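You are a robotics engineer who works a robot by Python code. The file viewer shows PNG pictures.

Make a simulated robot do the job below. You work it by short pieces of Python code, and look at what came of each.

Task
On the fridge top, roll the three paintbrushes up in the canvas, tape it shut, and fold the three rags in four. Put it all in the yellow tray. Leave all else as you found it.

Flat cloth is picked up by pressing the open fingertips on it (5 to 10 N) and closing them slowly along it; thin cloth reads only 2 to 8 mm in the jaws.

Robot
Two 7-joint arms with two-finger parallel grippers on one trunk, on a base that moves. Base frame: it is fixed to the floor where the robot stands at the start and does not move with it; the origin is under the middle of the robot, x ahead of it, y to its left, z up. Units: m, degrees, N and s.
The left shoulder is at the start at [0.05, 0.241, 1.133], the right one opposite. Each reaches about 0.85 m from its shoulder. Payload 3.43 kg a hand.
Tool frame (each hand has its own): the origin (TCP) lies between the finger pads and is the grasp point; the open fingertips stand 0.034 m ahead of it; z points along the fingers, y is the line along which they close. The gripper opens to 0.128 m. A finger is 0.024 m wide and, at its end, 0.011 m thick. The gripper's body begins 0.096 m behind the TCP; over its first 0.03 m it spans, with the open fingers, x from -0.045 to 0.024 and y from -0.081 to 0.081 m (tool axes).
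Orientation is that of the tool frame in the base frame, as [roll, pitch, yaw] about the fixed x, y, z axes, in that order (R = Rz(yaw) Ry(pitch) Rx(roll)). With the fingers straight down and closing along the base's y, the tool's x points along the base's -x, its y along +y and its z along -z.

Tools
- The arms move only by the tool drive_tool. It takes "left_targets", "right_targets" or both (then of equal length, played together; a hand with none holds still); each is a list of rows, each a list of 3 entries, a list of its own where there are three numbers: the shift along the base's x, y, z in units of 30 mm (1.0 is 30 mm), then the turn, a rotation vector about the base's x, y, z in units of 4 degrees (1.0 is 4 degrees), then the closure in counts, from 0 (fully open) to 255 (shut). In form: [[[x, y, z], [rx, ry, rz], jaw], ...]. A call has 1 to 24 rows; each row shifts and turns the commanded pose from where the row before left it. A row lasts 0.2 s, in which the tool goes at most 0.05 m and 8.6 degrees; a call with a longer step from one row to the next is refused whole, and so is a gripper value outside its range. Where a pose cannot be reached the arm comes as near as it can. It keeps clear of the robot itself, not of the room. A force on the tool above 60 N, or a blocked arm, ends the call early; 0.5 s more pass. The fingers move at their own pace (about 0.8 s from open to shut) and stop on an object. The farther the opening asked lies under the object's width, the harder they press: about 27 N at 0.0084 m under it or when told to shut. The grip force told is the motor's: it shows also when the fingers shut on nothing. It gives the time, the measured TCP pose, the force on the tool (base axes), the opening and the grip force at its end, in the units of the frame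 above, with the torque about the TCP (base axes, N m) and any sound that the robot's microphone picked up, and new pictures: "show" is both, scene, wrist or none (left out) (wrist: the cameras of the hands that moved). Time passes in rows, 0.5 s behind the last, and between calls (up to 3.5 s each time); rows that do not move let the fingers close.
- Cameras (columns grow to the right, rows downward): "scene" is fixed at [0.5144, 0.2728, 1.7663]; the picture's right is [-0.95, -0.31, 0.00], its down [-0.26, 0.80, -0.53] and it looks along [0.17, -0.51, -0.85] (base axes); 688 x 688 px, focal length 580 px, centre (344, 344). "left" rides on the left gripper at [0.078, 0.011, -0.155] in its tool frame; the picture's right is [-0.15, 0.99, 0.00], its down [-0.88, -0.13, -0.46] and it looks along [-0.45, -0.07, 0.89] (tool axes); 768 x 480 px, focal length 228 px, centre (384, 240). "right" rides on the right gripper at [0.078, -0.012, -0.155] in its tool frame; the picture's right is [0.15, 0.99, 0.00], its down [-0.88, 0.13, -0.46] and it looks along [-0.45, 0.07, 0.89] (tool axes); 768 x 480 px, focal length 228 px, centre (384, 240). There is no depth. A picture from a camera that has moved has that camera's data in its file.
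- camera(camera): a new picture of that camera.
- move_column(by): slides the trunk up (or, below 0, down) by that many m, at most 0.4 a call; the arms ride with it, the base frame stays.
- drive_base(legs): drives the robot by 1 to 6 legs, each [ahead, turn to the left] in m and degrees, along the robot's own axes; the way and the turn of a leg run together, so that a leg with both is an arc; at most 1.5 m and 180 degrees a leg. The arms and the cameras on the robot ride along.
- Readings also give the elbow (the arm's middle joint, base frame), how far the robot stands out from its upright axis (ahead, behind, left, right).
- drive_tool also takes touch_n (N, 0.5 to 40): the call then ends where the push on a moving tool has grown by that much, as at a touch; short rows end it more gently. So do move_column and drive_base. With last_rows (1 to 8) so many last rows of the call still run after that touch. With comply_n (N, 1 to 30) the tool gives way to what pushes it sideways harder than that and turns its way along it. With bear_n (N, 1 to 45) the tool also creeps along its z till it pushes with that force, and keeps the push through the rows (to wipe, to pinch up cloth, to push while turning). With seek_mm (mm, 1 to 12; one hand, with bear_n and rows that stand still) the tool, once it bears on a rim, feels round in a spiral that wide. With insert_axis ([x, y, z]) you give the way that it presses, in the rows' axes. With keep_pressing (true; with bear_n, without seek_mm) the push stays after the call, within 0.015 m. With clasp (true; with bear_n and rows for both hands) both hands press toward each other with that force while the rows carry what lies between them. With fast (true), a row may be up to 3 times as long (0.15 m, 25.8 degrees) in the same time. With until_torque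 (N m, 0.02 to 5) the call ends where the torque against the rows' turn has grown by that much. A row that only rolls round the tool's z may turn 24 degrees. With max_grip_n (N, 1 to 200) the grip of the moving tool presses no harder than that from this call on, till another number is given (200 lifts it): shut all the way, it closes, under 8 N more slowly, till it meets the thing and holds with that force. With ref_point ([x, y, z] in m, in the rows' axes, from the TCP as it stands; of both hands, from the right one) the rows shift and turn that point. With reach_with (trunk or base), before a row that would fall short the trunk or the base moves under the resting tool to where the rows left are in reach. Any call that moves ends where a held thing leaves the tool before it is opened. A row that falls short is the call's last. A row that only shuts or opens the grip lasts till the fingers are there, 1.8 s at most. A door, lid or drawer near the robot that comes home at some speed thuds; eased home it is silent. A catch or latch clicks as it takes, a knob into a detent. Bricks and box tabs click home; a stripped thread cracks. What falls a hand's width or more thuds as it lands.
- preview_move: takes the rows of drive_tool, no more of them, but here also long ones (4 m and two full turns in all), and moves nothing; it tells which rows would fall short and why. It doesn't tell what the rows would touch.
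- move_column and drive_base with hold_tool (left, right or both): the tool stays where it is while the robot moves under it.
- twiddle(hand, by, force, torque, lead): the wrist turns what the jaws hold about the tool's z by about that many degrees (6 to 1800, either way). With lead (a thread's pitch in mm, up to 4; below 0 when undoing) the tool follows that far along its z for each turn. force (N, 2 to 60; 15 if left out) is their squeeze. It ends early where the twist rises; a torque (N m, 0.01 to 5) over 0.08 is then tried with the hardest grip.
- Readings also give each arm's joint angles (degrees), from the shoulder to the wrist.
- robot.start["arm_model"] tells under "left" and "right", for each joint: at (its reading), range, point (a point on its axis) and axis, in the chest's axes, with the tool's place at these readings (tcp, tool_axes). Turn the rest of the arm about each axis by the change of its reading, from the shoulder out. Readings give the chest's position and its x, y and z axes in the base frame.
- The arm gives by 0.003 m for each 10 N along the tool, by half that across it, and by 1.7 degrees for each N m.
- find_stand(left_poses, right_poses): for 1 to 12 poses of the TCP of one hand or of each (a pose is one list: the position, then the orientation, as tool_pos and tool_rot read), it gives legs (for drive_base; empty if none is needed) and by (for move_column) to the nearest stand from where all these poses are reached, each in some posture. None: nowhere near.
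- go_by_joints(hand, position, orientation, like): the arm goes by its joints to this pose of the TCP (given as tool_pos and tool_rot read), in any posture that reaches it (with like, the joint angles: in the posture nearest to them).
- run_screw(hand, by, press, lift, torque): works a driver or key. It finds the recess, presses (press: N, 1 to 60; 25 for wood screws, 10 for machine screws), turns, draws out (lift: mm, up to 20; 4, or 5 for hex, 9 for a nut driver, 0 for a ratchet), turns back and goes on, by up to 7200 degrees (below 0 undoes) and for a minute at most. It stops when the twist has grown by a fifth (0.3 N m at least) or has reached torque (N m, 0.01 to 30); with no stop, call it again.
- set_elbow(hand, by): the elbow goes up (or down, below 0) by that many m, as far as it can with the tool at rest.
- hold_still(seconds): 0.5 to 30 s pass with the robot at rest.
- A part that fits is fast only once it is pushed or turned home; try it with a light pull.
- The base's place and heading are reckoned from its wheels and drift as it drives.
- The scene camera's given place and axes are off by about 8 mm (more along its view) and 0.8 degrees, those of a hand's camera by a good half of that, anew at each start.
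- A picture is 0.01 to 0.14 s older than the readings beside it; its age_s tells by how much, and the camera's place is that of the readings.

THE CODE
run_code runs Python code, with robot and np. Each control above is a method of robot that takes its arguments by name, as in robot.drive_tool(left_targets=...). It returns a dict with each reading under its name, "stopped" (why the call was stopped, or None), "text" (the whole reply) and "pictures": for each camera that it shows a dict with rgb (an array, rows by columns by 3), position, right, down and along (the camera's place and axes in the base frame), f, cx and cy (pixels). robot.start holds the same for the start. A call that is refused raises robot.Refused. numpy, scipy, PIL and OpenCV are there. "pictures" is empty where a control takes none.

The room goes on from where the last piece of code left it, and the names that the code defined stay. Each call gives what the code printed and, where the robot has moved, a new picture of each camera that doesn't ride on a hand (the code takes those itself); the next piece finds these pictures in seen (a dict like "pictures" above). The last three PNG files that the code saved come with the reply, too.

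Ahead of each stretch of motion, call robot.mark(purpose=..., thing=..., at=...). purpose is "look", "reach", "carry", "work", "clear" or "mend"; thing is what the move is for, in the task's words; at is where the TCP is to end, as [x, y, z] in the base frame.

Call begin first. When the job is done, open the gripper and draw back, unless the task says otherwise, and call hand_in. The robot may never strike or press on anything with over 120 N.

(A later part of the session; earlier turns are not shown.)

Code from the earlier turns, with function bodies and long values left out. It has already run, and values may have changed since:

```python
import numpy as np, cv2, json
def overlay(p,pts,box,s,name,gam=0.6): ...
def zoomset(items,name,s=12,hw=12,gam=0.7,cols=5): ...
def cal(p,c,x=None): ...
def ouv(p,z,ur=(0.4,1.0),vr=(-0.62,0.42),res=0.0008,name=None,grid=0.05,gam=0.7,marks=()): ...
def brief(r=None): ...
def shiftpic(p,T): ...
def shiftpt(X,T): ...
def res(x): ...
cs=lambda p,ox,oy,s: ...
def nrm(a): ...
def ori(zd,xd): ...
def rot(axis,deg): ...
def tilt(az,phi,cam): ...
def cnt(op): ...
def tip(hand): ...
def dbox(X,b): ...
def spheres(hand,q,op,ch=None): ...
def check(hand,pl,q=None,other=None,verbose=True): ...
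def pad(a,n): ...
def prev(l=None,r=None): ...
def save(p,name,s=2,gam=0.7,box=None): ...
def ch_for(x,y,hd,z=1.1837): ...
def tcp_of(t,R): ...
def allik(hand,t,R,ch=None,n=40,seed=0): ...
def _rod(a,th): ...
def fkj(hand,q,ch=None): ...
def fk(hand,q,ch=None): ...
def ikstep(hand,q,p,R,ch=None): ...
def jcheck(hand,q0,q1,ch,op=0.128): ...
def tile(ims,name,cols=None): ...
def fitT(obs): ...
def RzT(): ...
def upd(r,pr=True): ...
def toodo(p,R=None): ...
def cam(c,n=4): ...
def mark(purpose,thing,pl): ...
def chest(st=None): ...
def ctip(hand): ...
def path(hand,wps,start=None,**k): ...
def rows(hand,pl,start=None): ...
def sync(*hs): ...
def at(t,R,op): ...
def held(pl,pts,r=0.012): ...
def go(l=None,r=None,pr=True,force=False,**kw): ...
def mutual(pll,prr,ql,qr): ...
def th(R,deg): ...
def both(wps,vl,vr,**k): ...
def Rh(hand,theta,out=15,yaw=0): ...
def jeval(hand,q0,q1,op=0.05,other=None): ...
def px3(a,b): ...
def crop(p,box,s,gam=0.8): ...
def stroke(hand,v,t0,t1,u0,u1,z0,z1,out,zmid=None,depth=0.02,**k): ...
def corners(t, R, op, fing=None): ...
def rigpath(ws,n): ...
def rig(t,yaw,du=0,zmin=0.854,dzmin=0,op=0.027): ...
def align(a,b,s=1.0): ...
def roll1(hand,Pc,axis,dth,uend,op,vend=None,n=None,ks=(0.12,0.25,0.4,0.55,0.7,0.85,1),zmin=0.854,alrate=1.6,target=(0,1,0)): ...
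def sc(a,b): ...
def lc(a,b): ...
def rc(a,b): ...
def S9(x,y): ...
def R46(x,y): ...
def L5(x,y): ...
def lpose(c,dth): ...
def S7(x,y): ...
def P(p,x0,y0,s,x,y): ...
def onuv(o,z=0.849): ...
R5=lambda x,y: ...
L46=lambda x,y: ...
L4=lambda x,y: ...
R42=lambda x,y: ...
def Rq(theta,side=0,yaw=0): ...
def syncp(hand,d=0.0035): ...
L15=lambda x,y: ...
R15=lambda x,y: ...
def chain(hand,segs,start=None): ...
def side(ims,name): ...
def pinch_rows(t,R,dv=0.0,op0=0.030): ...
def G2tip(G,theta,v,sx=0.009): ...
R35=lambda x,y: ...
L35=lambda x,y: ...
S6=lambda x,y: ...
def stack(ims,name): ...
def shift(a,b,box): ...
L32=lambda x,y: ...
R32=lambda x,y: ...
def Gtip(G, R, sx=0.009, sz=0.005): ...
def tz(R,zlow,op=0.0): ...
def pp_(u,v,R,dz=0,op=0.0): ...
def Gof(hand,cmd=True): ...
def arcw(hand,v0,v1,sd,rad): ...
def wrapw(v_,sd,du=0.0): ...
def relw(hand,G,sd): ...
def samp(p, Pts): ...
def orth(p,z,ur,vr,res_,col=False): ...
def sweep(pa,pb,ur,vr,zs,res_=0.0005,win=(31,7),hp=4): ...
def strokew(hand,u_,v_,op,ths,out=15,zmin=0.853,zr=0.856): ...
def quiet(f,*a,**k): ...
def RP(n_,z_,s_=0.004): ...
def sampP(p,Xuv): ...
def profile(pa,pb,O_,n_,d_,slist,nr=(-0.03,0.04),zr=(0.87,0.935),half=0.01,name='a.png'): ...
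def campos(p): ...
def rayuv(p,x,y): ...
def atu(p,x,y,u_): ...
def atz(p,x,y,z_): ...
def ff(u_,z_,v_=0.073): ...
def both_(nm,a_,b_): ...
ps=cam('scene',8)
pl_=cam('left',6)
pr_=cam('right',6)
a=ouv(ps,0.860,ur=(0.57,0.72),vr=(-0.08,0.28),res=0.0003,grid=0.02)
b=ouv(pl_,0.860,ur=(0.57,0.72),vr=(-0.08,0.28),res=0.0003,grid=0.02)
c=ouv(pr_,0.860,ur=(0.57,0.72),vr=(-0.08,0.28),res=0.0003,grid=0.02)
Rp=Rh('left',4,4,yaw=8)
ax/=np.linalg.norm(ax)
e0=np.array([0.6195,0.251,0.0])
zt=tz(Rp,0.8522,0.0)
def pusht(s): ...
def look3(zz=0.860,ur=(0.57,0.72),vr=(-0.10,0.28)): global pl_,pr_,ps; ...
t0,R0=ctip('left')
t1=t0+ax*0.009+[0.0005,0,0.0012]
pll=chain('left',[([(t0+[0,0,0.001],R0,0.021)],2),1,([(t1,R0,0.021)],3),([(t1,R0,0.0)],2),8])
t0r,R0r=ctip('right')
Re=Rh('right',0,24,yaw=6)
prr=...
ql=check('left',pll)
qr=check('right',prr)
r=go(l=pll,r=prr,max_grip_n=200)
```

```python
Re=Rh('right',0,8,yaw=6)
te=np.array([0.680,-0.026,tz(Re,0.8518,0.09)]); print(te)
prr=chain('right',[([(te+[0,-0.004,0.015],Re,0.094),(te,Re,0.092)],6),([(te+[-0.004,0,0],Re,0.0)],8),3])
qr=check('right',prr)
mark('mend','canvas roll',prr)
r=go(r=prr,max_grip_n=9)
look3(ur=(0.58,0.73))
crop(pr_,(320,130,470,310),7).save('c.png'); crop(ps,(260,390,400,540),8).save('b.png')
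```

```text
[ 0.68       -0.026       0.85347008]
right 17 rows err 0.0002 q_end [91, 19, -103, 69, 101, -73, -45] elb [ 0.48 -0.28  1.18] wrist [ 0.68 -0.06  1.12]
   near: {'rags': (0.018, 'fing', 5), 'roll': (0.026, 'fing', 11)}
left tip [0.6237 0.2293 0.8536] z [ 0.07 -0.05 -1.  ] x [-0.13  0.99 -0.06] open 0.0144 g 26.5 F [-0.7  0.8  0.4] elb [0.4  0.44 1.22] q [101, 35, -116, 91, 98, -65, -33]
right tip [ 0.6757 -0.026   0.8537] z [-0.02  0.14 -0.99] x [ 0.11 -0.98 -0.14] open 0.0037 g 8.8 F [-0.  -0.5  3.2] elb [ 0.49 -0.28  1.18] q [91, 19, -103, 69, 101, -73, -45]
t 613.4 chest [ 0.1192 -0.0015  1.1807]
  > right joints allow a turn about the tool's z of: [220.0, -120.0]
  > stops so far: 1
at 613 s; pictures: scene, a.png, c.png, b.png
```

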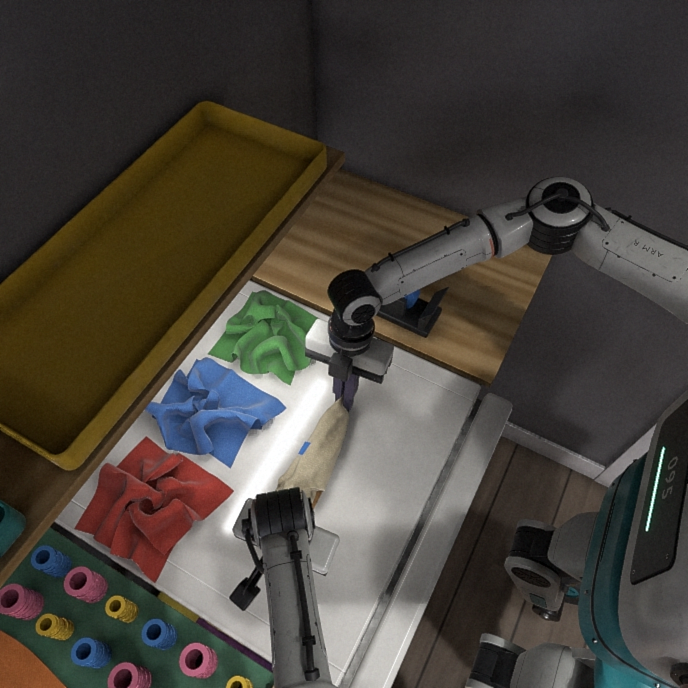

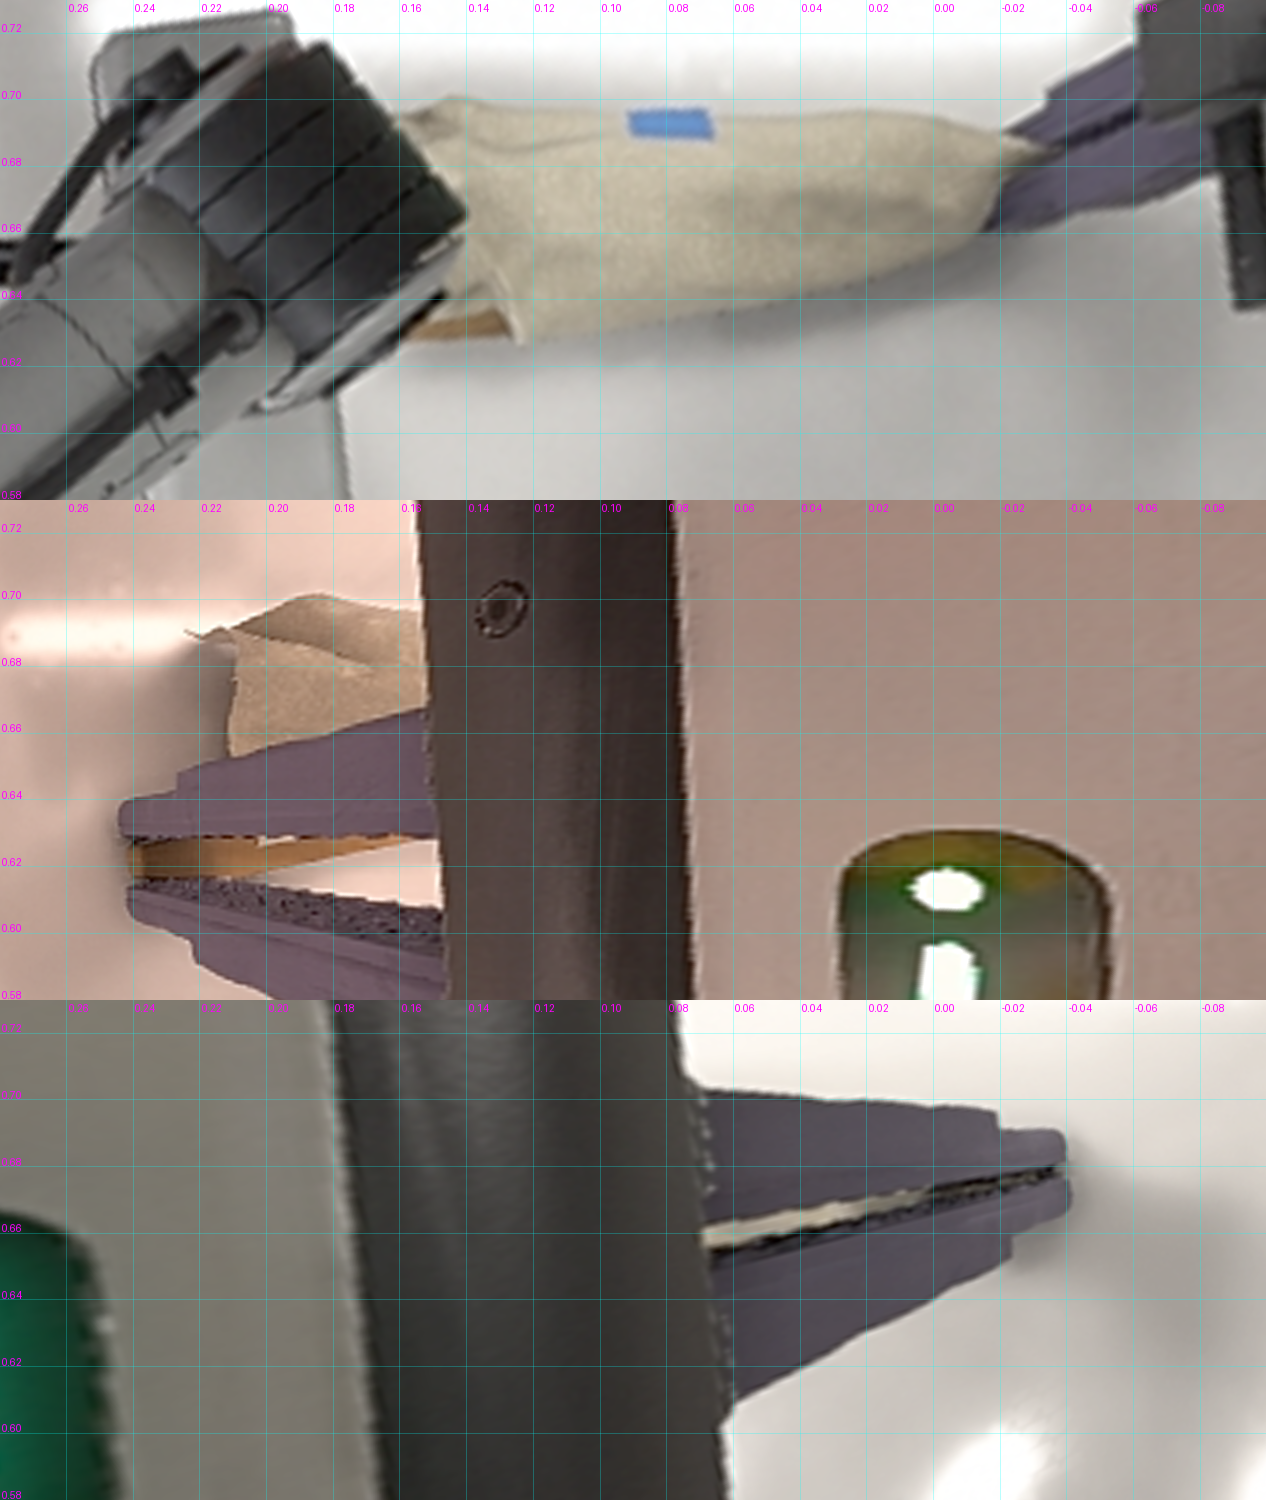

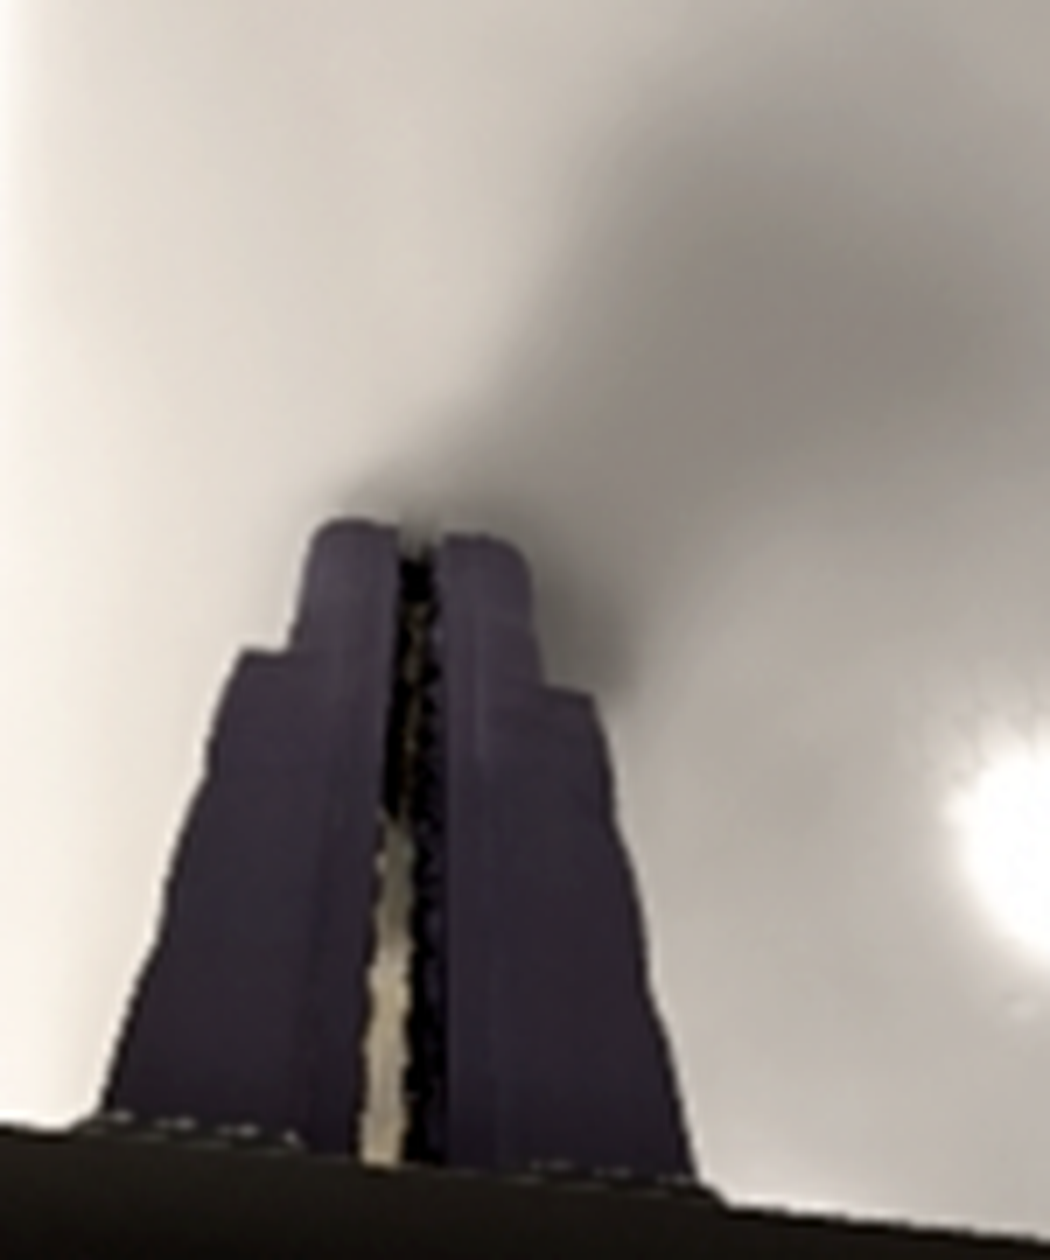

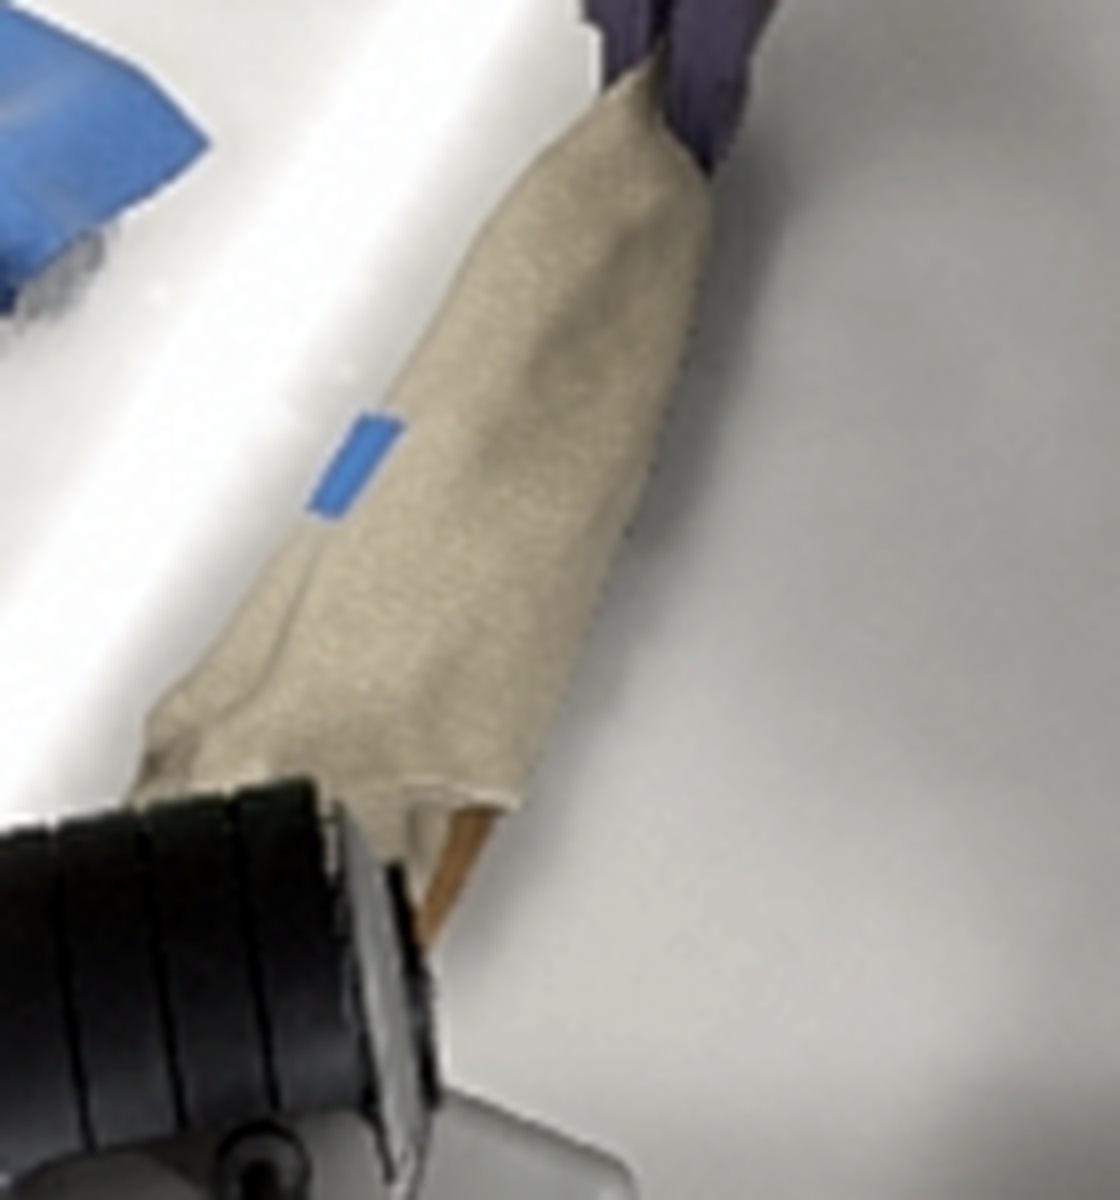

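```python
t0,R0=ctip('left'); t0r,R0r=ctip('right')
up_=np.array([0,0,0.003])
prr=chain('right',[([(t0r+up_,R0r,0.0)],4),8])
pll=chain('left',[([(t0+up_,R0,0.0)],4),([(t0+up_-ax*0.025,R0,0.0)],6),2])
mark('mend','paintbrush',pll)
r=go(l=pll,r=prr,max_grip_n=200,touch_n=16)
print(r['stopped'],r.get('left_mean force'),r.get('right_mean force'))
look3(ur=(0.58,0.73),vr=(-0.06,0.32))
crop(pl_,(320,170,470,310),7).save('c.png'); crop(ps,(250,400,390,550),8).save('b.png')
```

```text
left tip [0.6197 0.2544 0.8565] z [ 0.07 -0.06 -1.  ] x [-0.13  0.99 -0.06] open 0.0144 g 27.3 F [-0.4 -1.   0.2] elb [0.39 0.46 1.22] q [101, 40, -116, 93, 97, -66, -35]
right tip [ 0.6754 -0.026   0.8568] z [-0.02  0.14 -0.99] x [ 0.11 -0.98 -0.14] open 0.0034 g 27.2 F [ 0.3 -0.3  1.8] elb [ 0.49 -0.28  1.18] q [91, 19, -103, 69, 101, -73, -45]
t 616.0 chest [ 0.1193 -0.0014  1.1807]
  > left joints allow a turn about the tool's z of: [130.0, -210.0]
  > right joints allow a turn about the tool's z of: [220.0, -120.0]
  > stops so far: 1
None [-0.44, -1.01, 0.08] [0.24, -0.2, 1.76]
at 616 s; pictures: scene, a.png, c.png, b.png
```

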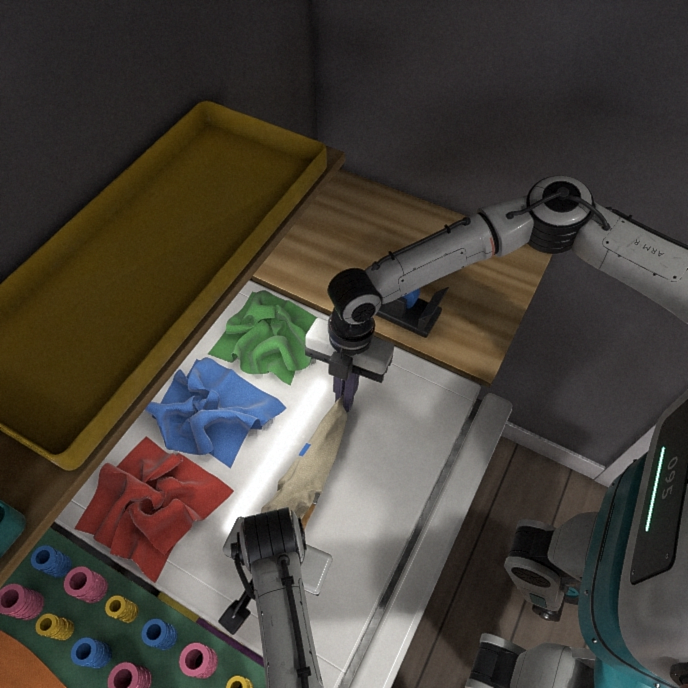

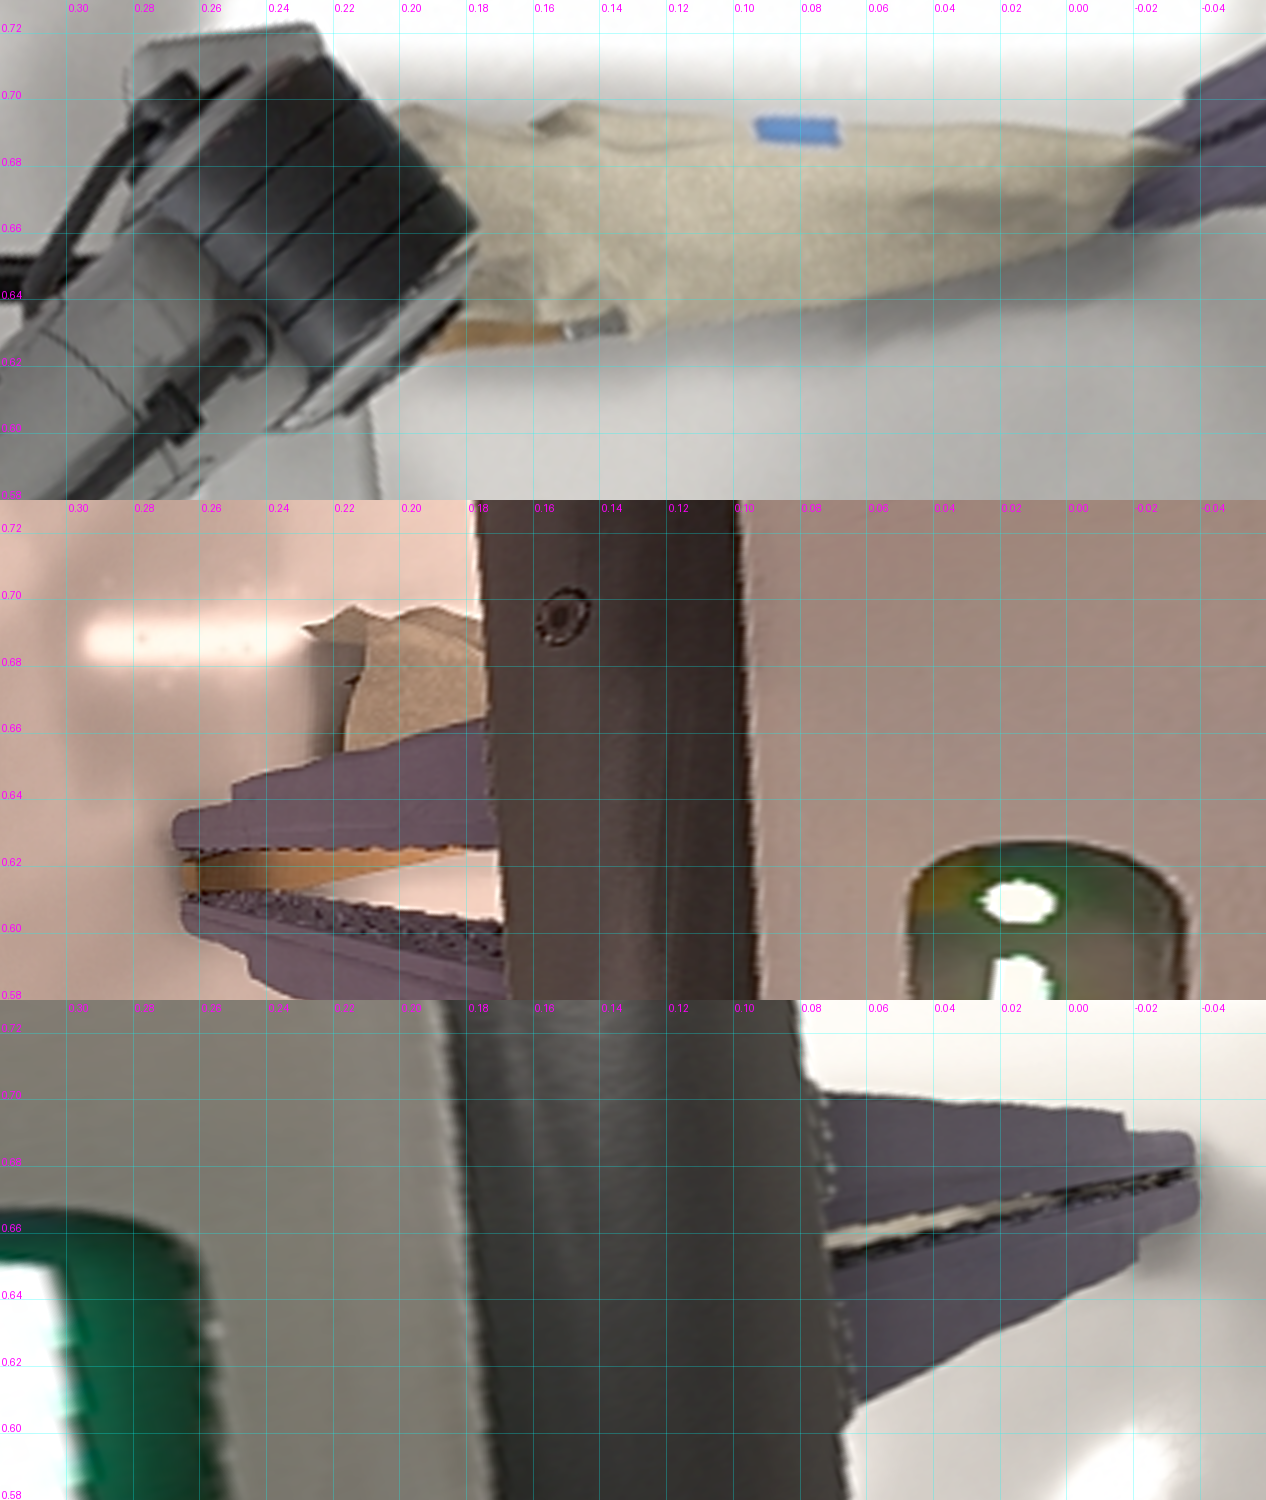

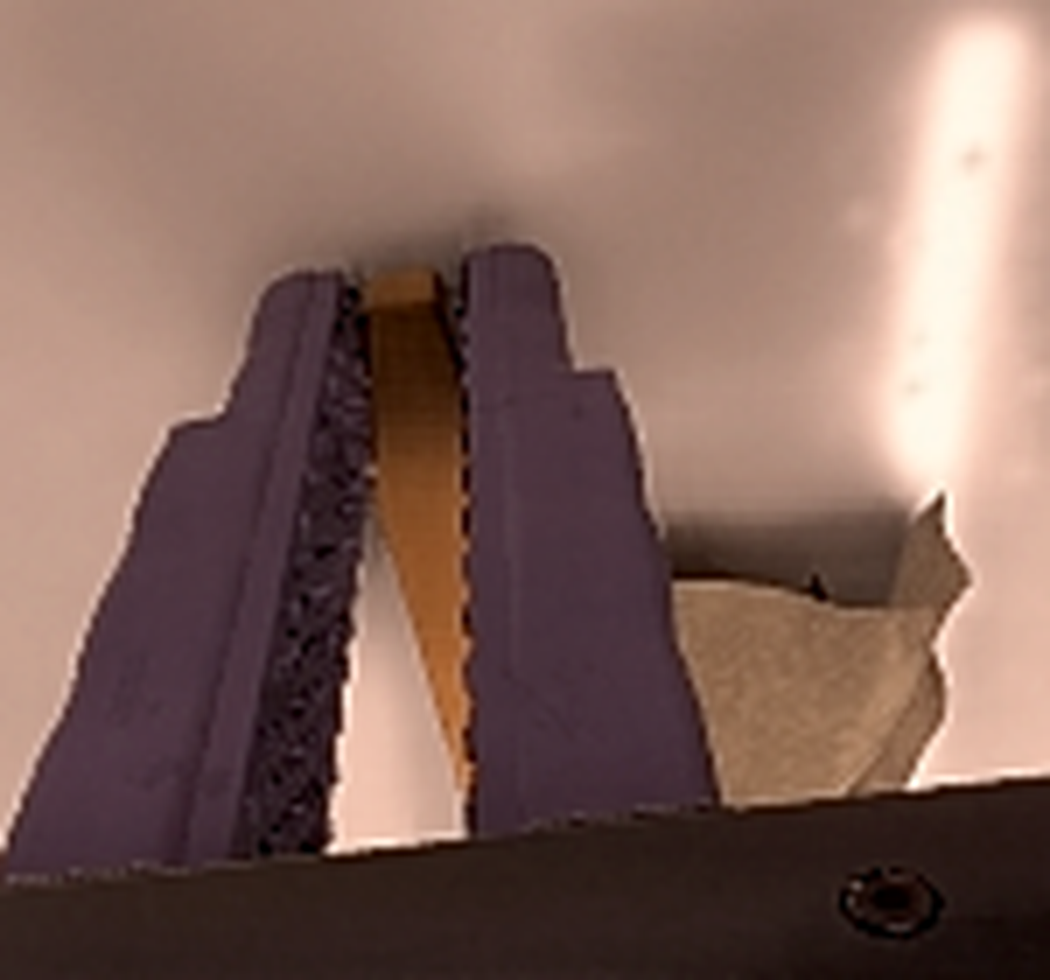

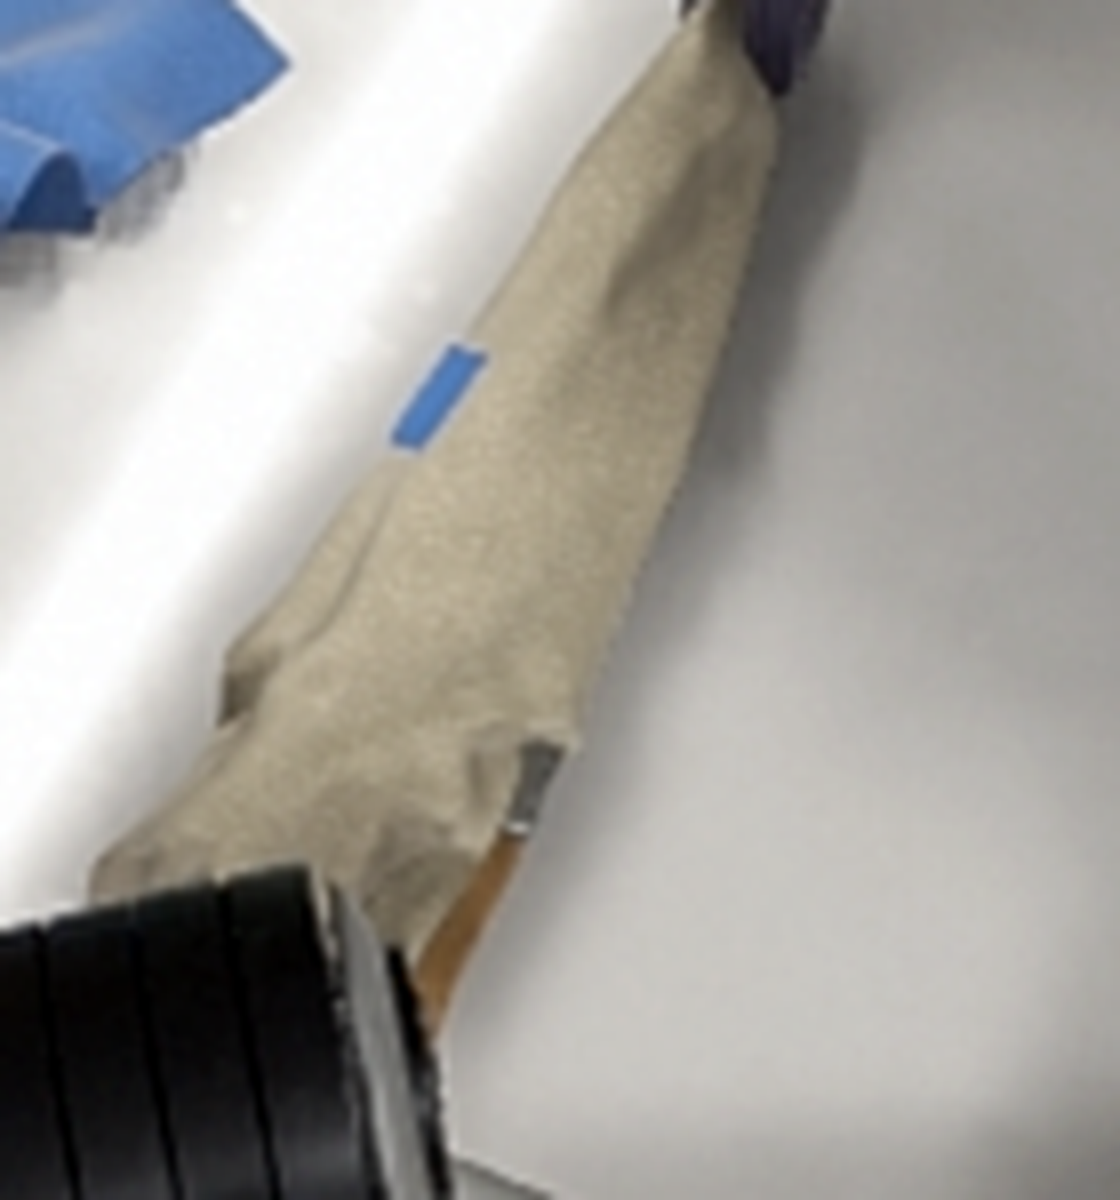

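```python
t0,R0=ctip('left'); t0r,R0r=ctip('right')
prr=chain('right',[([(t0r+ax*0.047*np.array([0.5,1,1]),R0r,0.0)],13),2])
pll=chain('left',[([(t0-ax*0.03*np.array([1.4,1,1]),R0,0.0)],13),2])
qr=check('right',prr); ql=check('left',pll)
mark('mend','paintbrush',pll)
r=go(l=pll,r=prr,touch_n=16)
print(r['stopped'],r.get('left_mean force'),r.get('right_mean force'))
look3(ur=(0.58,0.73),vr=(-0.1,0.32))
crop(pl_,(320,170,470,310),7).save('c.png'); crop(ps,(250,380,400,550),7).save('b.png')
```

```text
right 15 rows err 0.0 q_end [91, 26, -103, 72, 101, -73, -49] elb [ 0.48 -0.32  1.18] wrist [ 0.68 -0.11  1.12]
   near: {'roll': (0.03, 'fing', 3)}
left 15 rows err 0.0 q_end [102, 44, -117, 94, 97, -66, -38] elb [0.37 0.48 1.22] wrist [0.59 0.3  1.13]
   near: {'roll': (0.044, 'fing', 0)}
STOPPED stopped in row 12 (left hand): the held thing left the tool; the commanded pose is now the measured one
left tip [0.6147 0.2808 0.8567] z [ 0.08 -0.05 -1.  ] x [-0.13  0.99 -0.06] open 0.0 g 19.1 F [-1.2 -1.9  0.3] elb [0.38 0.48 1.22] q [102, 43, -118, 94, 97, -65, -38]
right tip [ 0.6795 -0.0678  0.8563] z [-0.02  0.14 -0.99] x [ 0.11 -0.98 -0.14] open 0.0033 g 27.6 F [-0.7 -0.4  1.3] elb [ 0.48 -0.32  1.18] q [91, 25, -102, 72, 101, -74, -48]
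t 618.9 chest [ 0.1192 -0.0015  1.1813]
  > left joints allow a turn about the tool's z of: [130.0, -210.0]
  > right joints allow a turn about the tool's z of: [230.0, -120.0]
  > stops so far: 1
  > stopped in row 12 (left hand): the held thing left the tool; the commanded pose is now the measured one
stopped in row 12 (left hand): the held thing left the tool; the commanded pose is now the measured one None None
at 619 s; pictures: scene, a.png, c.png, b.png
```

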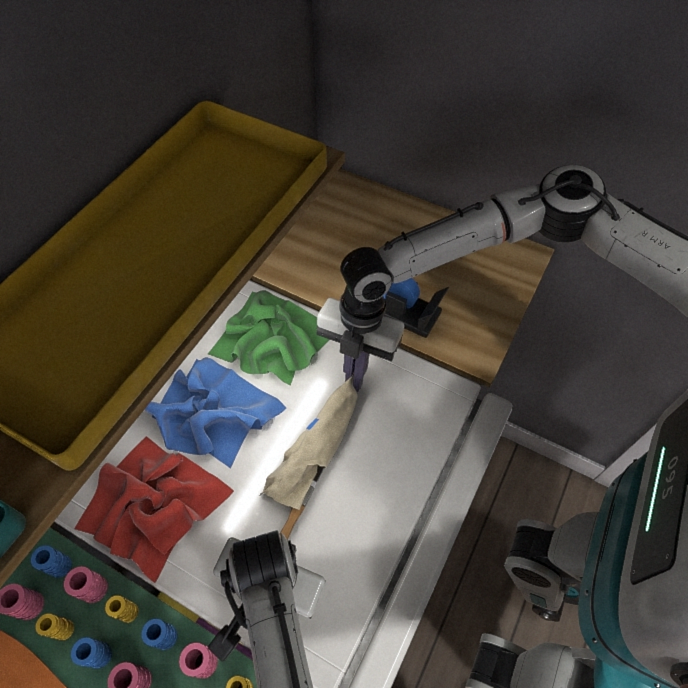

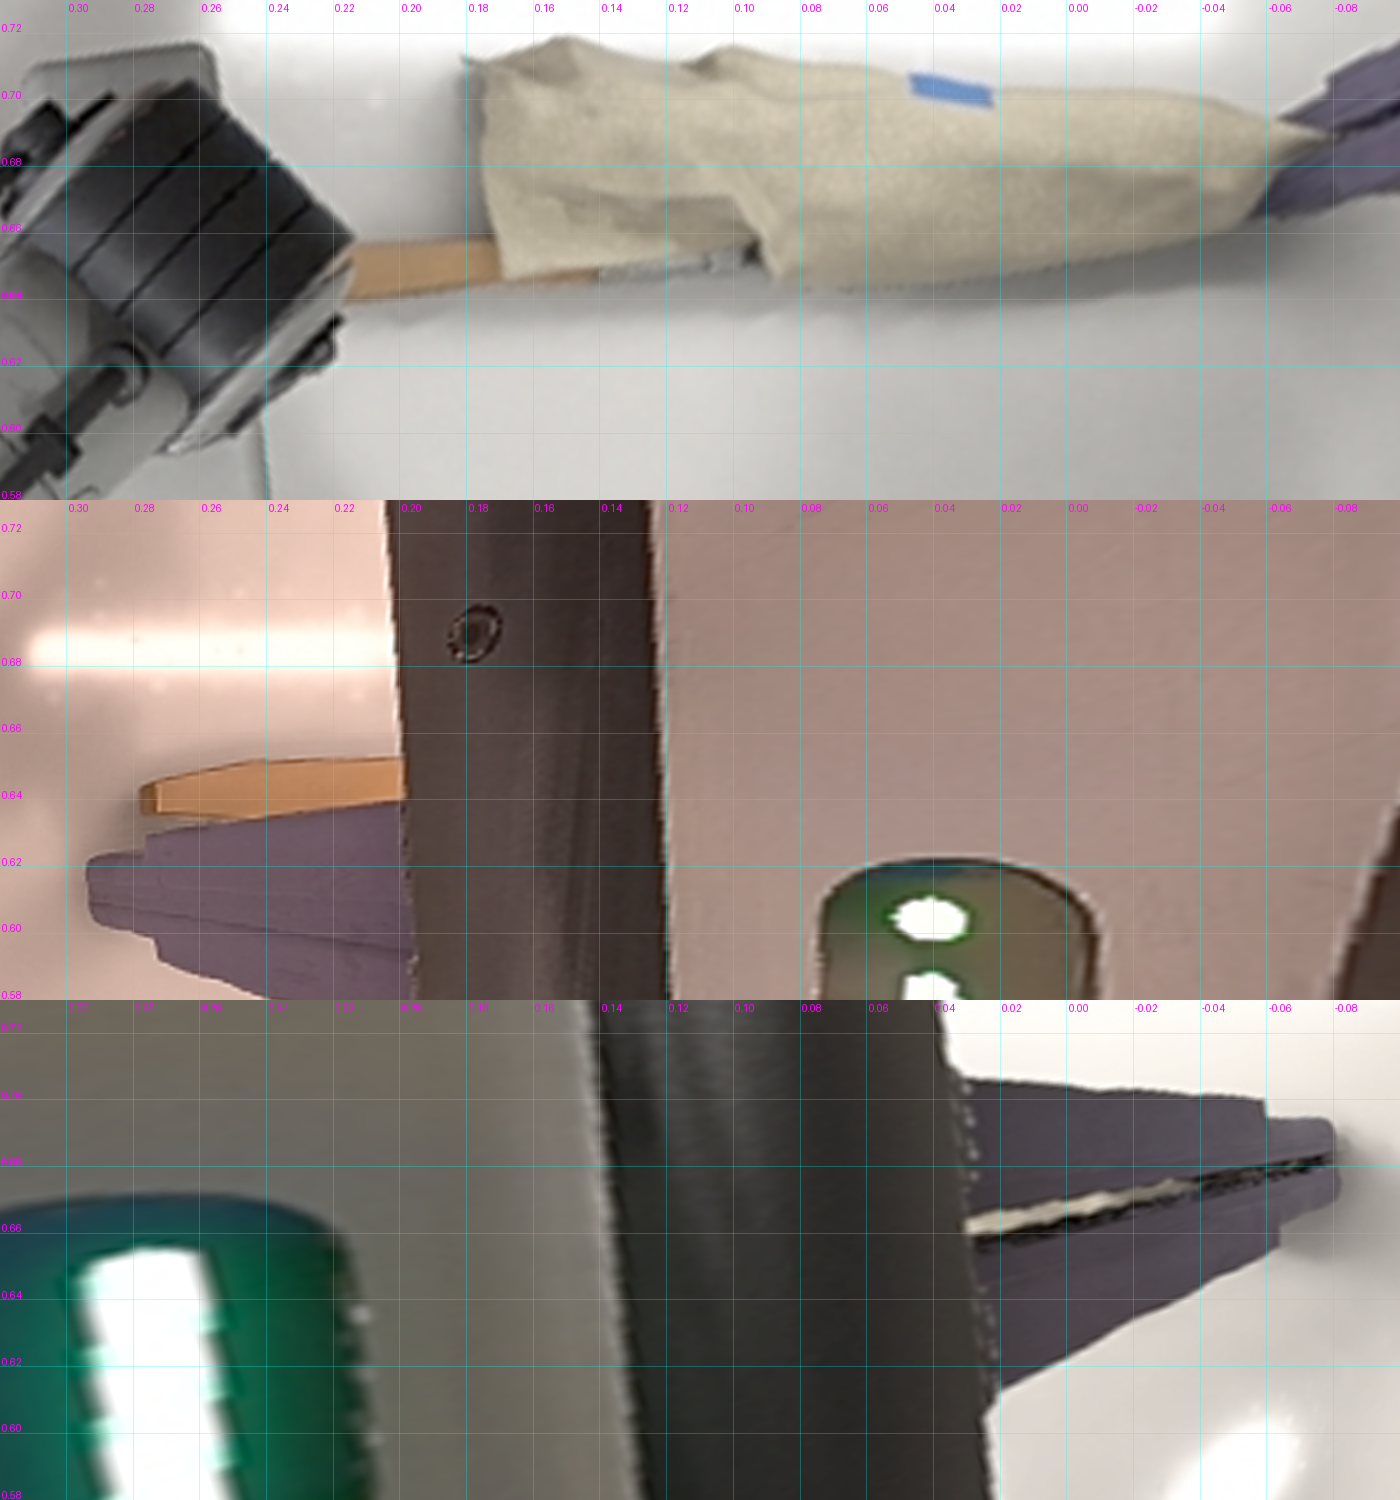

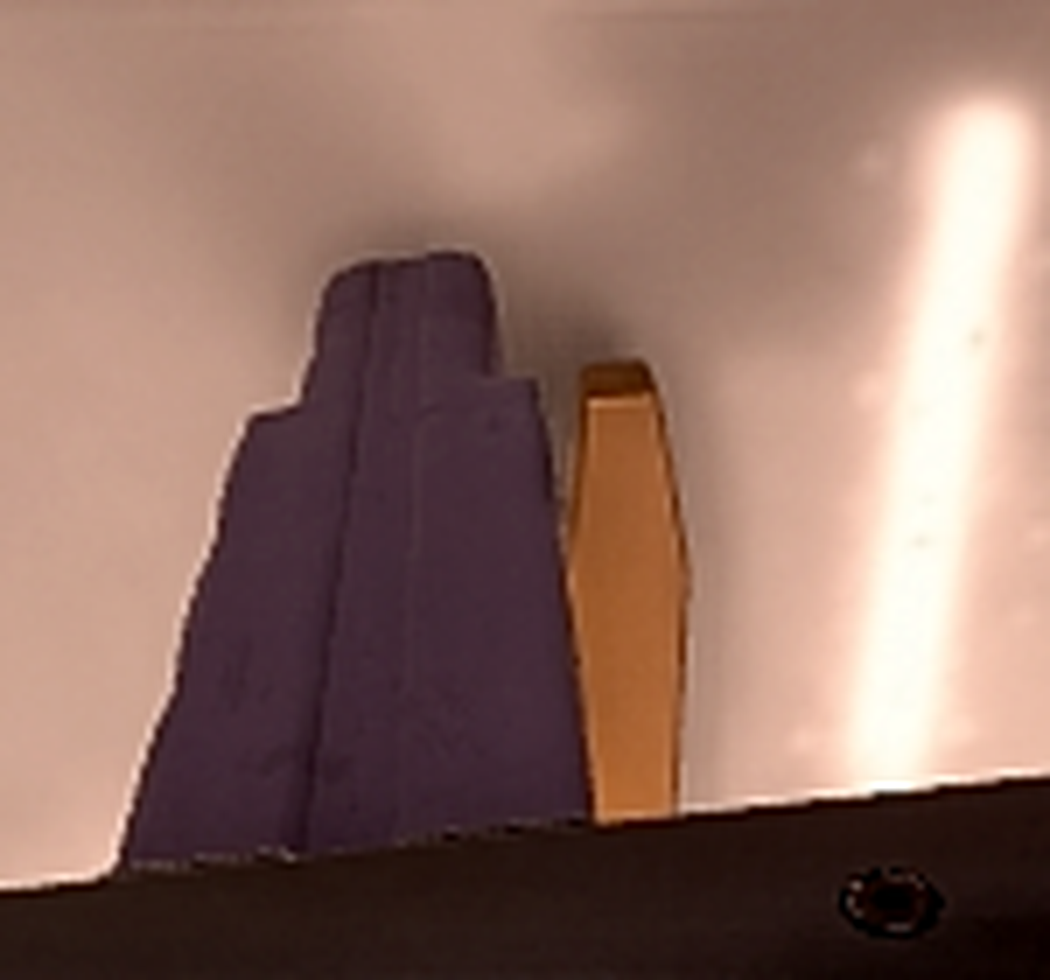

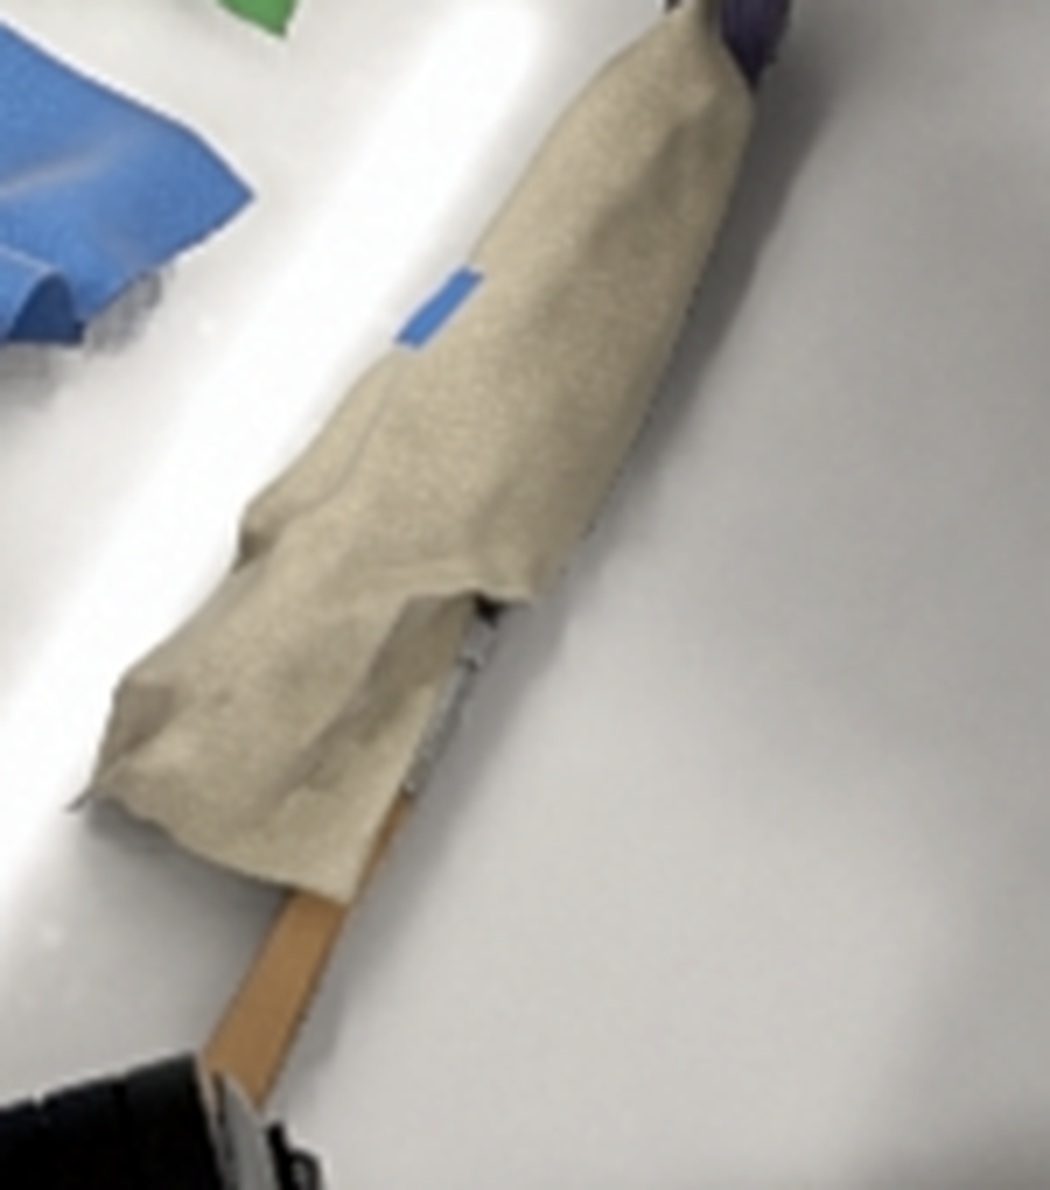

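```python
sync('left','right'); t0,R0=ctip('left')
R1=Rh('left',0,14,yaw=5)
pll=chain('left',[([(t0+[-0.002,0,0.022],R0,0.0)],2),([(np.array([0.642,0.268,0.893]),R1,0.05)],6),2])
mark('mend','paintbrush',pll)
r=go(l=pll)
look3(ur=(0.60,0.75),vr=(-0.1,0.32))
crop(pl_,(320,170,470,310),7).save('c.png'); crop(ps,(250,380,400,560),7).save('b.png')
```

```text
left tip [0.6417 0.268  0.8929] z [ 0.02 -0.24 -0.97] x [-0.08  0.97 -0.24] open 0.0499 g 0.1 F [-2.   0.8  0.1] elb [0.38 0.47 1.21] q [99, 43, -110, 81, 111, -70, -56]
right tip [ 0.6795 -0.068   0.8563] z [-0.02  0.14 -0.99] x [ 0.11 -0.98 -0.14] open 0.0033 g 27.1 F [-0.9 -0.5  1.2] elb [ 0.48 -0.32  1.18] q [91, 25, -102, 72, 101, -74, -49]
t 621.3 chest [ 0.1192 -0.0015  1.1813]
  > left joints allow a turn about the tool's z of: [120.0, -240.0]
  > stops so far: 1
at 621 s; pictures: scene, a.png, c.png, b.png
```

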